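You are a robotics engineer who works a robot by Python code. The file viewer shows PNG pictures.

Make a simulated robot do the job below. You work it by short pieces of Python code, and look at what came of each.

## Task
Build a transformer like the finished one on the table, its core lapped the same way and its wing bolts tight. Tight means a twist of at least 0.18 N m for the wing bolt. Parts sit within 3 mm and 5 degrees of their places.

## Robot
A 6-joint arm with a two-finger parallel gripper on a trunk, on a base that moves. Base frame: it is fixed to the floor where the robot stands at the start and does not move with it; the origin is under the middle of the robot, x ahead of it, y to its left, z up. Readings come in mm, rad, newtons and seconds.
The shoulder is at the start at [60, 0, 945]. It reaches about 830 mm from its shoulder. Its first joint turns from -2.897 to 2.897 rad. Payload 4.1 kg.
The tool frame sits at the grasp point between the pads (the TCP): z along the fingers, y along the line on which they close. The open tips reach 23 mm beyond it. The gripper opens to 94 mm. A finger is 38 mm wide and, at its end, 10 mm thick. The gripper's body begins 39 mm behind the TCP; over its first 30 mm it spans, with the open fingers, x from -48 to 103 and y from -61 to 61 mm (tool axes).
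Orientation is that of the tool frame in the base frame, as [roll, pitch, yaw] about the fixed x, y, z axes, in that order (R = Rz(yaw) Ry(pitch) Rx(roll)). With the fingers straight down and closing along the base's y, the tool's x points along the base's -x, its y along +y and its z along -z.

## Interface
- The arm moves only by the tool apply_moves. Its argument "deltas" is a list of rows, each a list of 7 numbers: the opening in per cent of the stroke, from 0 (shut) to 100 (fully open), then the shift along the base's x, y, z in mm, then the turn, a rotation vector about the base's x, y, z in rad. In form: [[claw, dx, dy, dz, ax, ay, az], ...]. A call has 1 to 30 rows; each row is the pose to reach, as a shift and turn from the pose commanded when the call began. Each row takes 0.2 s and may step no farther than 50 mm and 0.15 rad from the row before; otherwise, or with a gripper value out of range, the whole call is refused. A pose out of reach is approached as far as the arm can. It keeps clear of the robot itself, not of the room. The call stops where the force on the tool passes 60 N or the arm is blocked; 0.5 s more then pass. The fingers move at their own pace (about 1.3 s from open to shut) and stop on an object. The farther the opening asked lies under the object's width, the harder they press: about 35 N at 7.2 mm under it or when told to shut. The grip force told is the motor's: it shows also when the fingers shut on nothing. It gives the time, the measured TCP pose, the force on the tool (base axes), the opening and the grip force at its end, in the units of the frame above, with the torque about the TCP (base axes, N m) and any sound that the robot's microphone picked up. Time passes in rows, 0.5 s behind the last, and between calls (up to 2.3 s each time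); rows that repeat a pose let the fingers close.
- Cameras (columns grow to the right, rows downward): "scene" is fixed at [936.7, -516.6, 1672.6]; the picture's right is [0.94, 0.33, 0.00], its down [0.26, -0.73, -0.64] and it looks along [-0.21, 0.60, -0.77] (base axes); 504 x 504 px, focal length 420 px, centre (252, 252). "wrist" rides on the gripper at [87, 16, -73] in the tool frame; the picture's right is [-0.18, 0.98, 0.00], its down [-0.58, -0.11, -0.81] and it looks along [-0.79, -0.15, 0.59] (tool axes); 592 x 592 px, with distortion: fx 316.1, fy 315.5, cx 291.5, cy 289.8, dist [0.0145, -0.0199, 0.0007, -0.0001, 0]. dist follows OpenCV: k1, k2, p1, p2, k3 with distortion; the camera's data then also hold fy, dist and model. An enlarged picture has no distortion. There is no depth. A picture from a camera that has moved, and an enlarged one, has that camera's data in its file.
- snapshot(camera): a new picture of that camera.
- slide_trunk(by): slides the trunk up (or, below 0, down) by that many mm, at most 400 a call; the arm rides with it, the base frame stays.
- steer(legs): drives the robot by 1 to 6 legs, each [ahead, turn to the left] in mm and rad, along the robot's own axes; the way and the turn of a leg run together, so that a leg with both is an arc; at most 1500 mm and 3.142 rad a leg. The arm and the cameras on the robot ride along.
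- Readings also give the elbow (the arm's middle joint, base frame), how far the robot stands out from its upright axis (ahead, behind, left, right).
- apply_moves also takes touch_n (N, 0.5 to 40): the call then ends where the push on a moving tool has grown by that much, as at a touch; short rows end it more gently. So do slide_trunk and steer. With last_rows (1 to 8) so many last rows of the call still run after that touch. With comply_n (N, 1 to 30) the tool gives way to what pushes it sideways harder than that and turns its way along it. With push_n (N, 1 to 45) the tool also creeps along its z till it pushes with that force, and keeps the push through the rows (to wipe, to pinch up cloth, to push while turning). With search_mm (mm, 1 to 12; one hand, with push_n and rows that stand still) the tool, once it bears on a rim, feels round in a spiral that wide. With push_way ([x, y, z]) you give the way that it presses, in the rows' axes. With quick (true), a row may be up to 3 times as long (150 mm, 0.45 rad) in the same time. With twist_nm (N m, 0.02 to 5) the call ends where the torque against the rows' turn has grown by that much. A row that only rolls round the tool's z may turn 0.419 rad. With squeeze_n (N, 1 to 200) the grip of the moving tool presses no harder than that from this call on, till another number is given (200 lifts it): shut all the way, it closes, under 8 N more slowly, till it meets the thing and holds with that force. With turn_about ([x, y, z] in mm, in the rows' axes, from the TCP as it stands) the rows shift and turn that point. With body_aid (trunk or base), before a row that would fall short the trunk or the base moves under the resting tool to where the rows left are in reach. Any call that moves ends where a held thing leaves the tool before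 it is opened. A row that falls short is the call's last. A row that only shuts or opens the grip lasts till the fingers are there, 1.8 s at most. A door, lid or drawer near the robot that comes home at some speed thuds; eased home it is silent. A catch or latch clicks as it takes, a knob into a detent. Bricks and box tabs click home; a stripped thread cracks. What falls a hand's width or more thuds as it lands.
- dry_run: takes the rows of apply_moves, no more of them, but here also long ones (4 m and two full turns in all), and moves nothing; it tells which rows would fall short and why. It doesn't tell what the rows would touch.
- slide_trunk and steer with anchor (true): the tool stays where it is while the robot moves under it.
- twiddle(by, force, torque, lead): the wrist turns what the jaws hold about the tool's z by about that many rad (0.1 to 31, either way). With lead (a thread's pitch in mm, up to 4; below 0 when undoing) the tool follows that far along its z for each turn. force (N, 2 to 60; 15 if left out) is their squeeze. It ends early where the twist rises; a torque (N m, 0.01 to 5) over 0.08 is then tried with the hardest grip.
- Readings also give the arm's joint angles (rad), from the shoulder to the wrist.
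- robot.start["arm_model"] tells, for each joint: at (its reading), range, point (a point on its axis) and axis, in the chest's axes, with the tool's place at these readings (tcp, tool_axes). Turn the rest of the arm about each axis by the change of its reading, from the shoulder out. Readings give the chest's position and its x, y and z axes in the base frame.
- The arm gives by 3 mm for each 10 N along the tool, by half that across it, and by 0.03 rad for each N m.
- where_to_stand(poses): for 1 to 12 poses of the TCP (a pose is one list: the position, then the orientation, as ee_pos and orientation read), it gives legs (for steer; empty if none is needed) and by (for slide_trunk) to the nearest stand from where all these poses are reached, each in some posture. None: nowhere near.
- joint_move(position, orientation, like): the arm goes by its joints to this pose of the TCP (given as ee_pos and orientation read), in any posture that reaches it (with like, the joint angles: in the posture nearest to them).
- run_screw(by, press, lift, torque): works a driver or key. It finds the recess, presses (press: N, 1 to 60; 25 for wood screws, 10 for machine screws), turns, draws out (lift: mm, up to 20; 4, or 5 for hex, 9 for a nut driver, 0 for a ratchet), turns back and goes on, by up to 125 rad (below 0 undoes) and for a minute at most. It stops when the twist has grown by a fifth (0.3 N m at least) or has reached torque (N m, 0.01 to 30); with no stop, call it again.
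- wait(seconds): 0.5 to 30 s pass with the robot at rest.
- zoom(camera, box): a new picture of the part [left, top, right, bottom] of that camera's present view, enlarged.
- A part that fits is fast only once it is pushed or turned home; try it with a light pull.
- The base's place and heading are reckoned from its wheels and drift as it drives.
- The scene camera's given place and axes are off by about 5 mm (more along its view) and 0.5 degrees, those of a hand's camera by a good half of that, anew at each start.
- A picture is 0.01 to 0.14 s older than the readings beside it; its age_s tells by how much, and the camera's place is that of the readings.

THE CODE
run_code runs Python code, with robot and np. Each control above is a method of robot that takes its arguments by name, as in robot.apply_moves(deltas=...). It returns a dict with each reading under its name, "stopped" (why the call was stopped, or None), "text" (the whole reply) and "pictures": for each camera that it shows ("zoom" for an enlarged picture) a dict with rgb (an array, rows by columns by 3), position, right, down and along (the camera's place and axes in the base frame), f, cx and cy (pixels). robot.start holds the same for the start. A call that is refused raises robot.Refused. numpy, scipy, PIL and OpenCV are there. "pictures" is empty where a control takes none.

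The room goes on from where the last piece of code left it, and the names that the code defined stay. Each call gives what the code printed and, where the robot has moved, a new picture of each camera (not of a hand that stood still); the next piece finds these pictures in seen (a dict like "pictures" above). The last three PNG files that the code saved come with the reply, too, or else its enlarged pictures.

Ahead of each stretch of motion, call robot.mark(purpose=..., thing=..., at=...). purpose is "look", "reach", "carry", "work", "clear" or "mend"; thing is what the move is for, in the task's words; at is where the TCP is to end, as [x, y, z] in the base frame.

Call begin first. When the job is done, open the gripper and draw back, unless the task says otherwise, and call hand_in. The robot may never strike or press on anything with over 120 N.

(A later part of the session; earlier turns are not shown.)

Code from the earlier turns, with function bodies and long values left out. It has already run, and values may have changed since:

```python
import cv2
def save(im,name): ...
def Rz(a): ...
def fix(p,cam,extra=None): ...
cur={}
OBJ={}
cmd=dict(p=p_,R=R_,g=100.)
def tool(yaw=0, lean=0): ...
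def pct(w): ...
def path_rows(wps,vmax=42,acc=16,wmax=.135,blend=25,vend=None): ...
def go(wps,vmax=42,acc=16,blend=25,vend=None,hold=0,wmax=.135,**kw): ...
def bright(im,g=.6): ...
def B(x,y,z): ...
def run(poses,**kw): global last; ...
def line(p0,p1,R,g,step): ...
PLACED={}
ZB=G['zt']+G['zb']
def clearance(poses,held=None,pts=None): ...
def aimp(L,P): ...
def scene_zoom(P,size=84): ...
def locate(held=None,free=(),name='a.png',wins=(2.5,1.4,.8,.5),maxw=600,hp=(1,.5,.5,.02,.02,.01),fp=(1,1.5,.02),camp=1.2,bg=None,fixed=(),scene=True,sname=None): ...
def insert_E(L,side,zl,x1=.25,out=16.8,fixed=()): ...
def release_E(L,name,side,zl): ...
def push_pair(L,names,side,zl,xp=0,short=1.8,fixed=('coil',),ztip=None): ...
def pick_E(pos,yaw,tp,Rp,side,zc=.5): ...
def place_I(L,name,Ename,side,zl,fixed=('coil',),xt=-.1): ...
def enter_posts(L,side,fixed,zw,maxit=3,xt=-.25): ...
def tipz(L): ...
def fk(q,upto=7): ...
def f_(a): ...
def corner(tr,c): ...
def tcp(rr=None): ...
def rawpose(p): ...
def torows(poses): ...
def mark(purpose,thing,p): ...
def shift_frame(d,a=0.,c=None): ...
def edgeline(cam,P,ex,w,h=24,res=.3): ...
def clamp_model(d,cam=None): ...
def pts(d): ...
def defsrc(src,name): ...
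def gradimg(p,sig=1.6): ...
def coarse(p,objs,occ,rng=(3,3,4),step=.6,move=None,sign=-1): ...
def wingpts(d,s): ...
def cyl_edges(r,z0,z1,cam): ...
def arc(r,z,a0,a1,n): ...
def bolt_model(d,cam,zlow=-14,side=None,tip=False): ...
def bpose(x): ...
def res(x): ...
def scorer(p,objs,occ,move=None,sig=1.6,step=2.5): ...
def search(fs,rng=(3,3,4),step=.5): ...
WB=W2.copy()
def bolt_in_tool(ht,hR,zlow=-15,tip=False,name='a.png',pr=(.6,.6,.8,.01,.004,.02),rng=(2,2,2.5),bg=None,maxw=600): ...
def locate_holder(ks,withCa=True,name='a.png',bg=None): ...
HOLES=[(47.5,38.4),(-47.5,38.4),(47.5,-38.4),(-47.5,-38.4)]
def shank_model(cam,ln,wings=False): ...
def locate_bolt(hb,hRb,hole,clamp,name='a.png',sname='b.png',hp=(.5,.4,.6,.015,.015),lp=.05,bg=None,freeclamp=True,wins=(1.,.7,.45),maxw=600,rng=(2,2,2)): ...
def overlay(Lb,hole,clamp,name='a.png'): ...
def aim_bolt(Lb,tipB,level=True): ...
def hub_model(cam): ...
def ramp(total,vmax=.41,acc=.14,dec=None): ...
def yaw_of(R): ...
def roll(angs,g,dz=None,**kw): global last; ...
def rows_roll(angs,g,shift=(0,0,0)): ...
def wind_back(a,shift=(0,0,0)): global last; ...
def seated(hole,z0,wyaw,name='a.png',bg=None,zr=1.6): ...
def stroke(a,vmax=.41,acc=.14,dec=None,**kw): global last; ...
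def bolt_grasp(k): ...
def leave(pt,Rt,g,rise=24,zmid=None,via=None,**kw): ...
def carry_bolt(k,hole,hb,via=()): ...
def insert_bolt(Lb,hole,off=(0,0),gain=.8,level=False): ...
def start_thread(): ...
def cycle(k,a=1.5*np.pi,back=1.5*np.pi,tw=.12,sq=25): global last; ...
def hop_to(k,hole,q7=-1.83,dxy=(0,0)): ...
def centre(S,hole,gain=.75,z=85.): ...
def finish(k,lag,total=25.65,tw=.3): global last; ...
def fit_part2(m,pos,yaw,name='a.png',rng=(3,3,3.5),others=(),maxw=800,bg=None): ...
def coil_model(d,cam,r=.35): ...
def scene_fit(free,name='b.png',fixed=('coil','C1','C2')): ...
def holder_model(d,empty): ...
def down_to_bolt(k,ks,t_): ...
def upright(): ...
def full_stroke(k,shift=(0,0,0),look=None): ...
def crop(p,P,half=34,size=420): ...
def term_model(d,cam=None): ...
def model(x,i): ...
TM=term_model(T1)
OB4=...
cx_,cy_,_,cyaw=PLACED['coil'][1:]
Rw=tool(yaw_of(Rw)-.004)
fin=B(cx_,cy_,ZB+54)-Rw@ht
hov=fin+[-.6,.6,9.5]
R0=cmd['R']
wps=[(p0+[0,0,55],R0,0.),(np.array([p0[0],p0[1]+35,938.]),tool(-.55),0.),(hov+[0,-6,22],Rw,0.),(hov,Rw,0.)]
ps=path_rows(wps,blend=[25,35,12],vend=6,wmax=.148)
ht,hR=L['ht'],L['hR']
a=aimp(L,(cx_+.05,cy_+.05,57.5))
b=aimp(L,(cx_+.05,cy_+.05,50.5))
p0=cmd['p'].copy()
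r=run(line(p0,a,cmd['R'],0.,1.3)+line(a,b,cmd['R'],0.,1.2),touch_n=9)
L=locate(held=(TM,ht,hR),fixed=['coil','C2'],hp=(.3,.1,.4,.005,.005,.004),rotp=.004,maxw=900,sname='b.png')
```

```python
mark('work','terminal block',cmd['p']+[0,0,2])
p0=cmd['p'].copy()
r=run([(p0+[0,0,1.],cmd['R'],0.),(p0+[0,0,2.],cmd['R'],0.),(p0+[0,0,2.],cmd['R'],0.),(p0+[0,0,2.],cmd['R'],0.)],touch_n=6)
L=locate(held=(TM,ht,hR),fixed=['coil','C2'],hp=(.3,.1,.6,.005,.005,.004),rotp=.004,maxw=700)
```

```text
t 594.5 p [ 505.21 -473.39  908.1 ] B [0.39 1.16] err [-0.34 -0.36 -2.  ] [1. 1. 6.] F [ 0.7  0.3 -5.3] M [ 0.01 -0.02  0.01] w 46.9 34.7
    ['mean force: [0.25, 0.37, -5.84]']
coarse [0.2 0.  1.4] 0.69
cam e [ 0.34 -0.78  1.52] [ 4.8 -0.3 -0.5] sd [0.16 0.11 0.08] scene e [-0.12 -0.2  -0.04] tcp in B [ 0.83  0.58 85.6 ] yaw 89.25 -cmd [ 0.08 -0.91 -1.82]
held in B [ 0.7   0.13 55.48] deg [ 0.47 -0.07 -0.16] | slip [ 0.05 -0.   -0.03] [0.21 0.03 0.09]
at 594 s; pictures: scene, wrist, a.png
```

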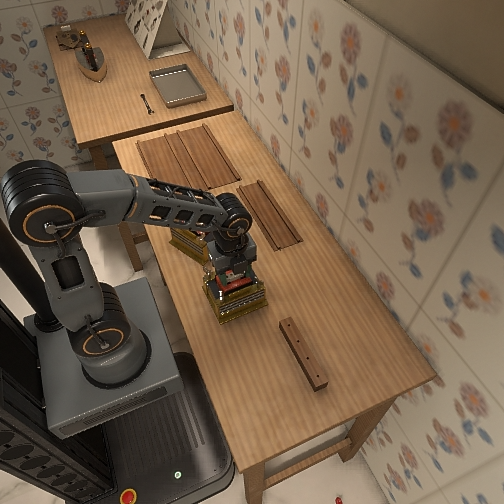

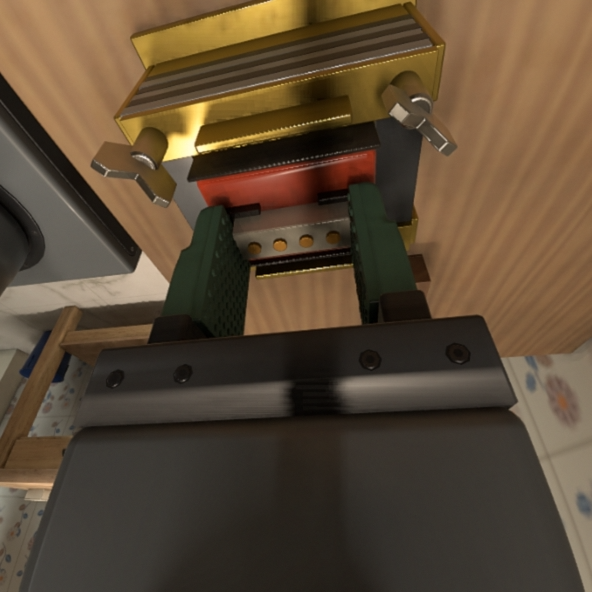

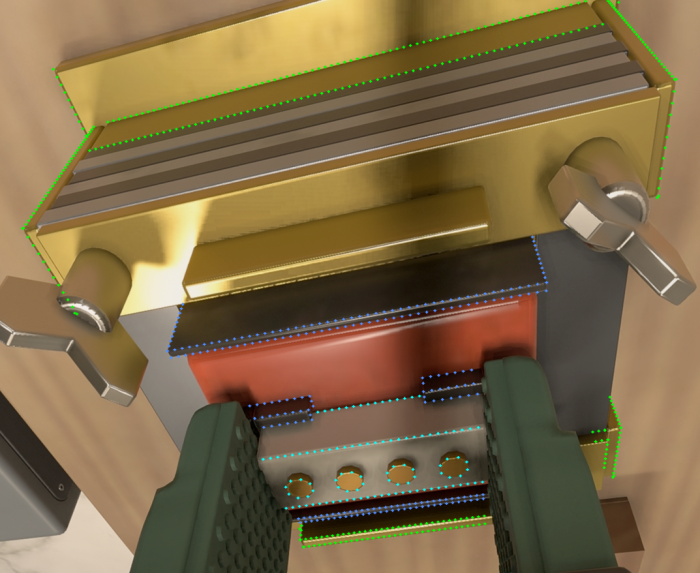

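```python
PLACED['T']=(TM,float(L['P'][0]),float(L['P'][1]),54.5,float(L['ang'][2]))
p0=cmd['p'].copy();R0=cmd['R'];end=np.array([495,-440,1005.]);mark('clear','terminal block',end)
run([(p0,R0,pct(54))])
go([(p0+[0,0,30],R0,pct(54)),(end,R0,100.)],vmax=36,acc=12,blend=14)
L=locate(free=['T','C1','C2','coil'],fixed=[],fp=(.5,.5,.01),maxw=900,sname='b.png')
```

```text
t 595.6 p [ 505.28 -473.31  908.1 ] B [0.46 1.22] err [-0.27 -0.29 -2.  ] [1. 1. 6.] F [-0.6 -0.2  0.1] M [ 0.01  0.01 -0.01] w 53.6 0.2
    ['mean force: [-0.06, -0.17, -0.07]']
t 597.3 p [ 495.3  -439.63 1003.3 ] B [-7.8  35.37] err [ 0.3   0.37 -1.7 ] [-1. -2.  6.] F [ 0.2 -0.6 -0.3] M [ 0.   -0.01 -0.01] w 94.0 0.1
coarse [-0.2 -0.6  2.2] 0.65
cam e [-0.12 -0.64  2.23] [ 0.4 -0.5 -1.8] sd [0.21 0.19 0.12] scene e [-0.1  -0.28 -0.04] tcp in B [ -7.35  35.21 182.88] yaw 89.17 -cmd [0.78 0.2  0.55]
T [ 0.76 -0.31] yaw -0.55 sd [0.04 0.05] 0.13
C1 [ 0.52 38.48] yaw -0.01 sd [0.04 0.04] 0.04
C2 [  0.17 -37.79] yaw -0.28 sd [0.03 0.05] 0.05
coil [0.75 0.12] yaw -0.29 sd [0.04 0.05] 0.06
at 597 s; pictures: scene, wrist, a.png, b.png
```

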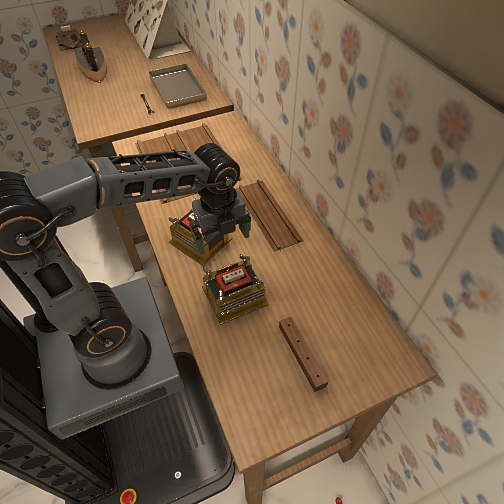

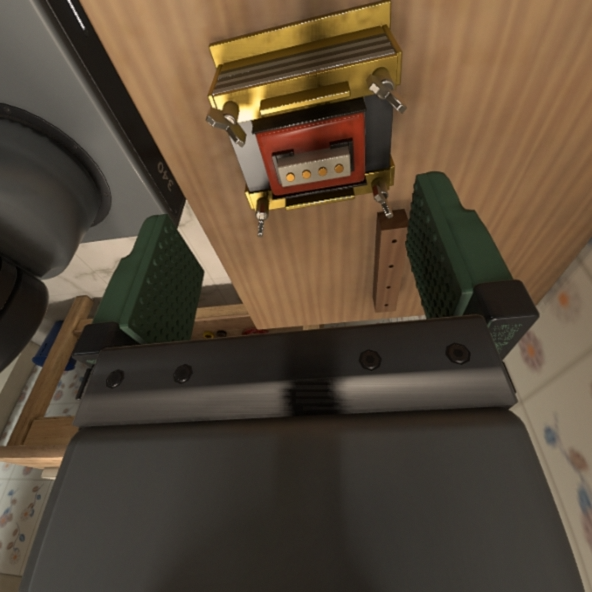

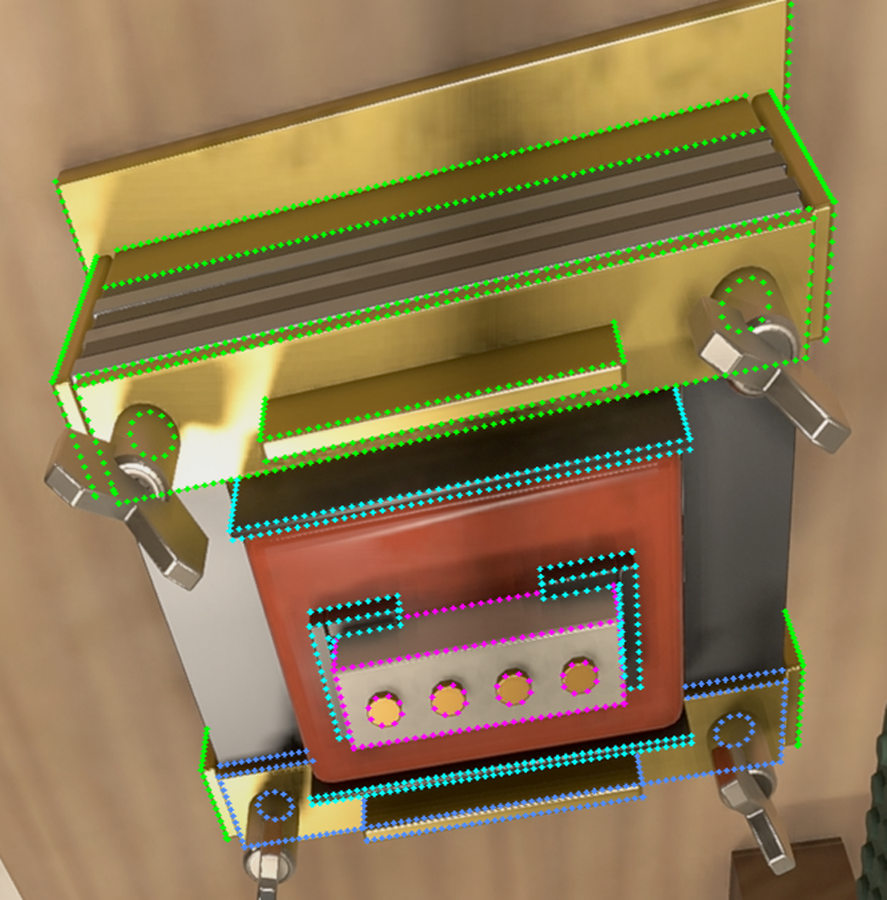

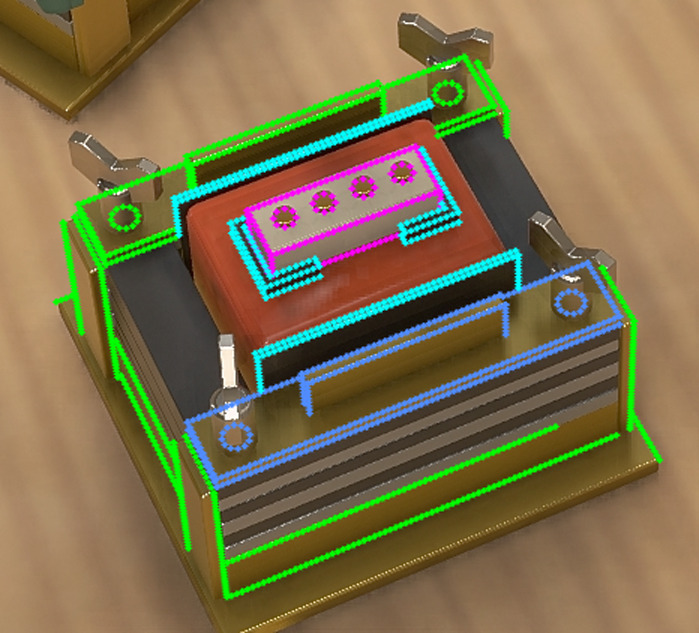

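```python
wc=fix(L['bg'],'wrist',L['e']);zs=scene_zoom(B(0,0,ZB+40));cm_=[wc,zs]
for k,hh_ in enumerate(HOLES):
    best=None
    for yw in np.radians(np.arange(0,180,4)):
        t=B(*hh_,ZB+39.8);R=Rz(yw);fs=[scorer(p,[(bolt_model(WB,R.T@(p['position']-t),-9)[0][2:],bolt_model(WB,R.T@(p['position']-t),-9)[1],t,R)],[],step=1.2,sig=1.2) for p in cm_]
        S_=np.c_[np.zeros(21),np.zeros(21),np.linspace(-2,2,21)];sc_=sum(f(S_) for f in fs)
        if best is None or sc_.max()>best[0]: best=(sc_.max(),yw,39.8+S_[sc_.argmax(),2])
    print('bolt',hh_,'hub z',round(best[2],2),'wing deg',round(np.degrees(best[1])),'score',round(best[0],2))
zm=scene_zoom(B(-10,190,ZB+25))
save(np.hstack([cv2.resize(bright(z['rgb'],.8),None,fx=1.3,fy=1.3,interpolation=cv2.INTER_CUBIC) for z in(zs,zm)]),'a.png')
save(np.hstack([robot.start['pictures']['scene']['rgb'],cur['scene']['rgb']]),'b.png')
```

```text
bolt (47.5, 38.4) hub z 39.8 wing deg 140 score 1.33
bolt (-47.5, 38.4) hub z 40.2 wing deg 132 score 1.36
bolt (47.5, -38.4) hub z 39.8 wing deg 120 score 1.41
bolt (-47.5, -38.4) hub z 40.2 wing deg 72 score 1.35
at 597 s; pictures: a.png, b.png
```

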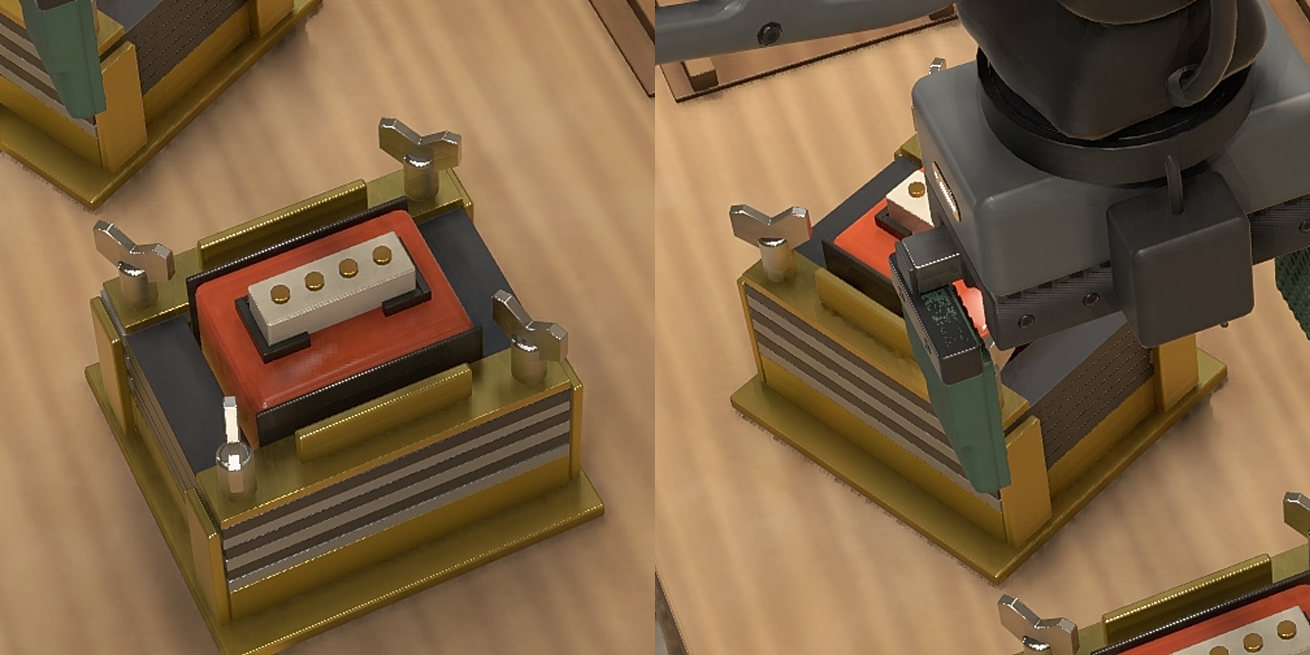

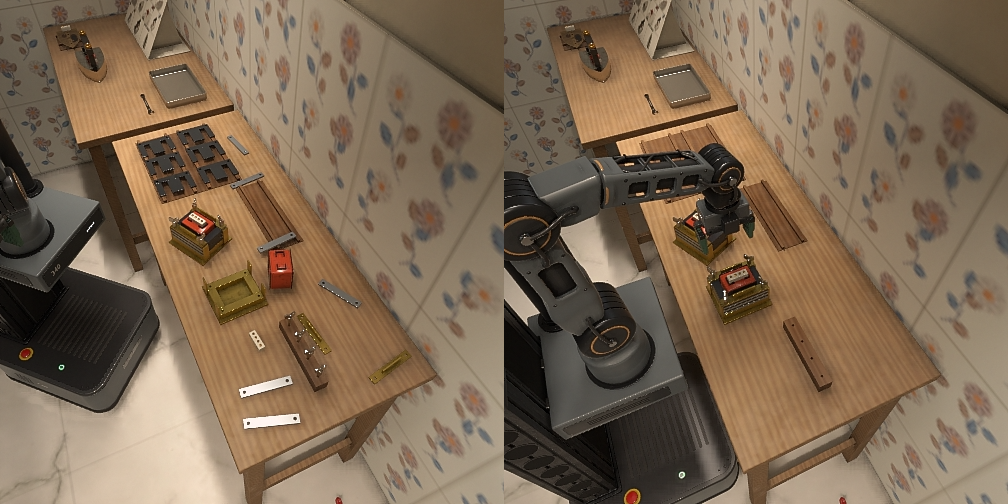

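Request:
hand_in()

```text
Handed in.
```

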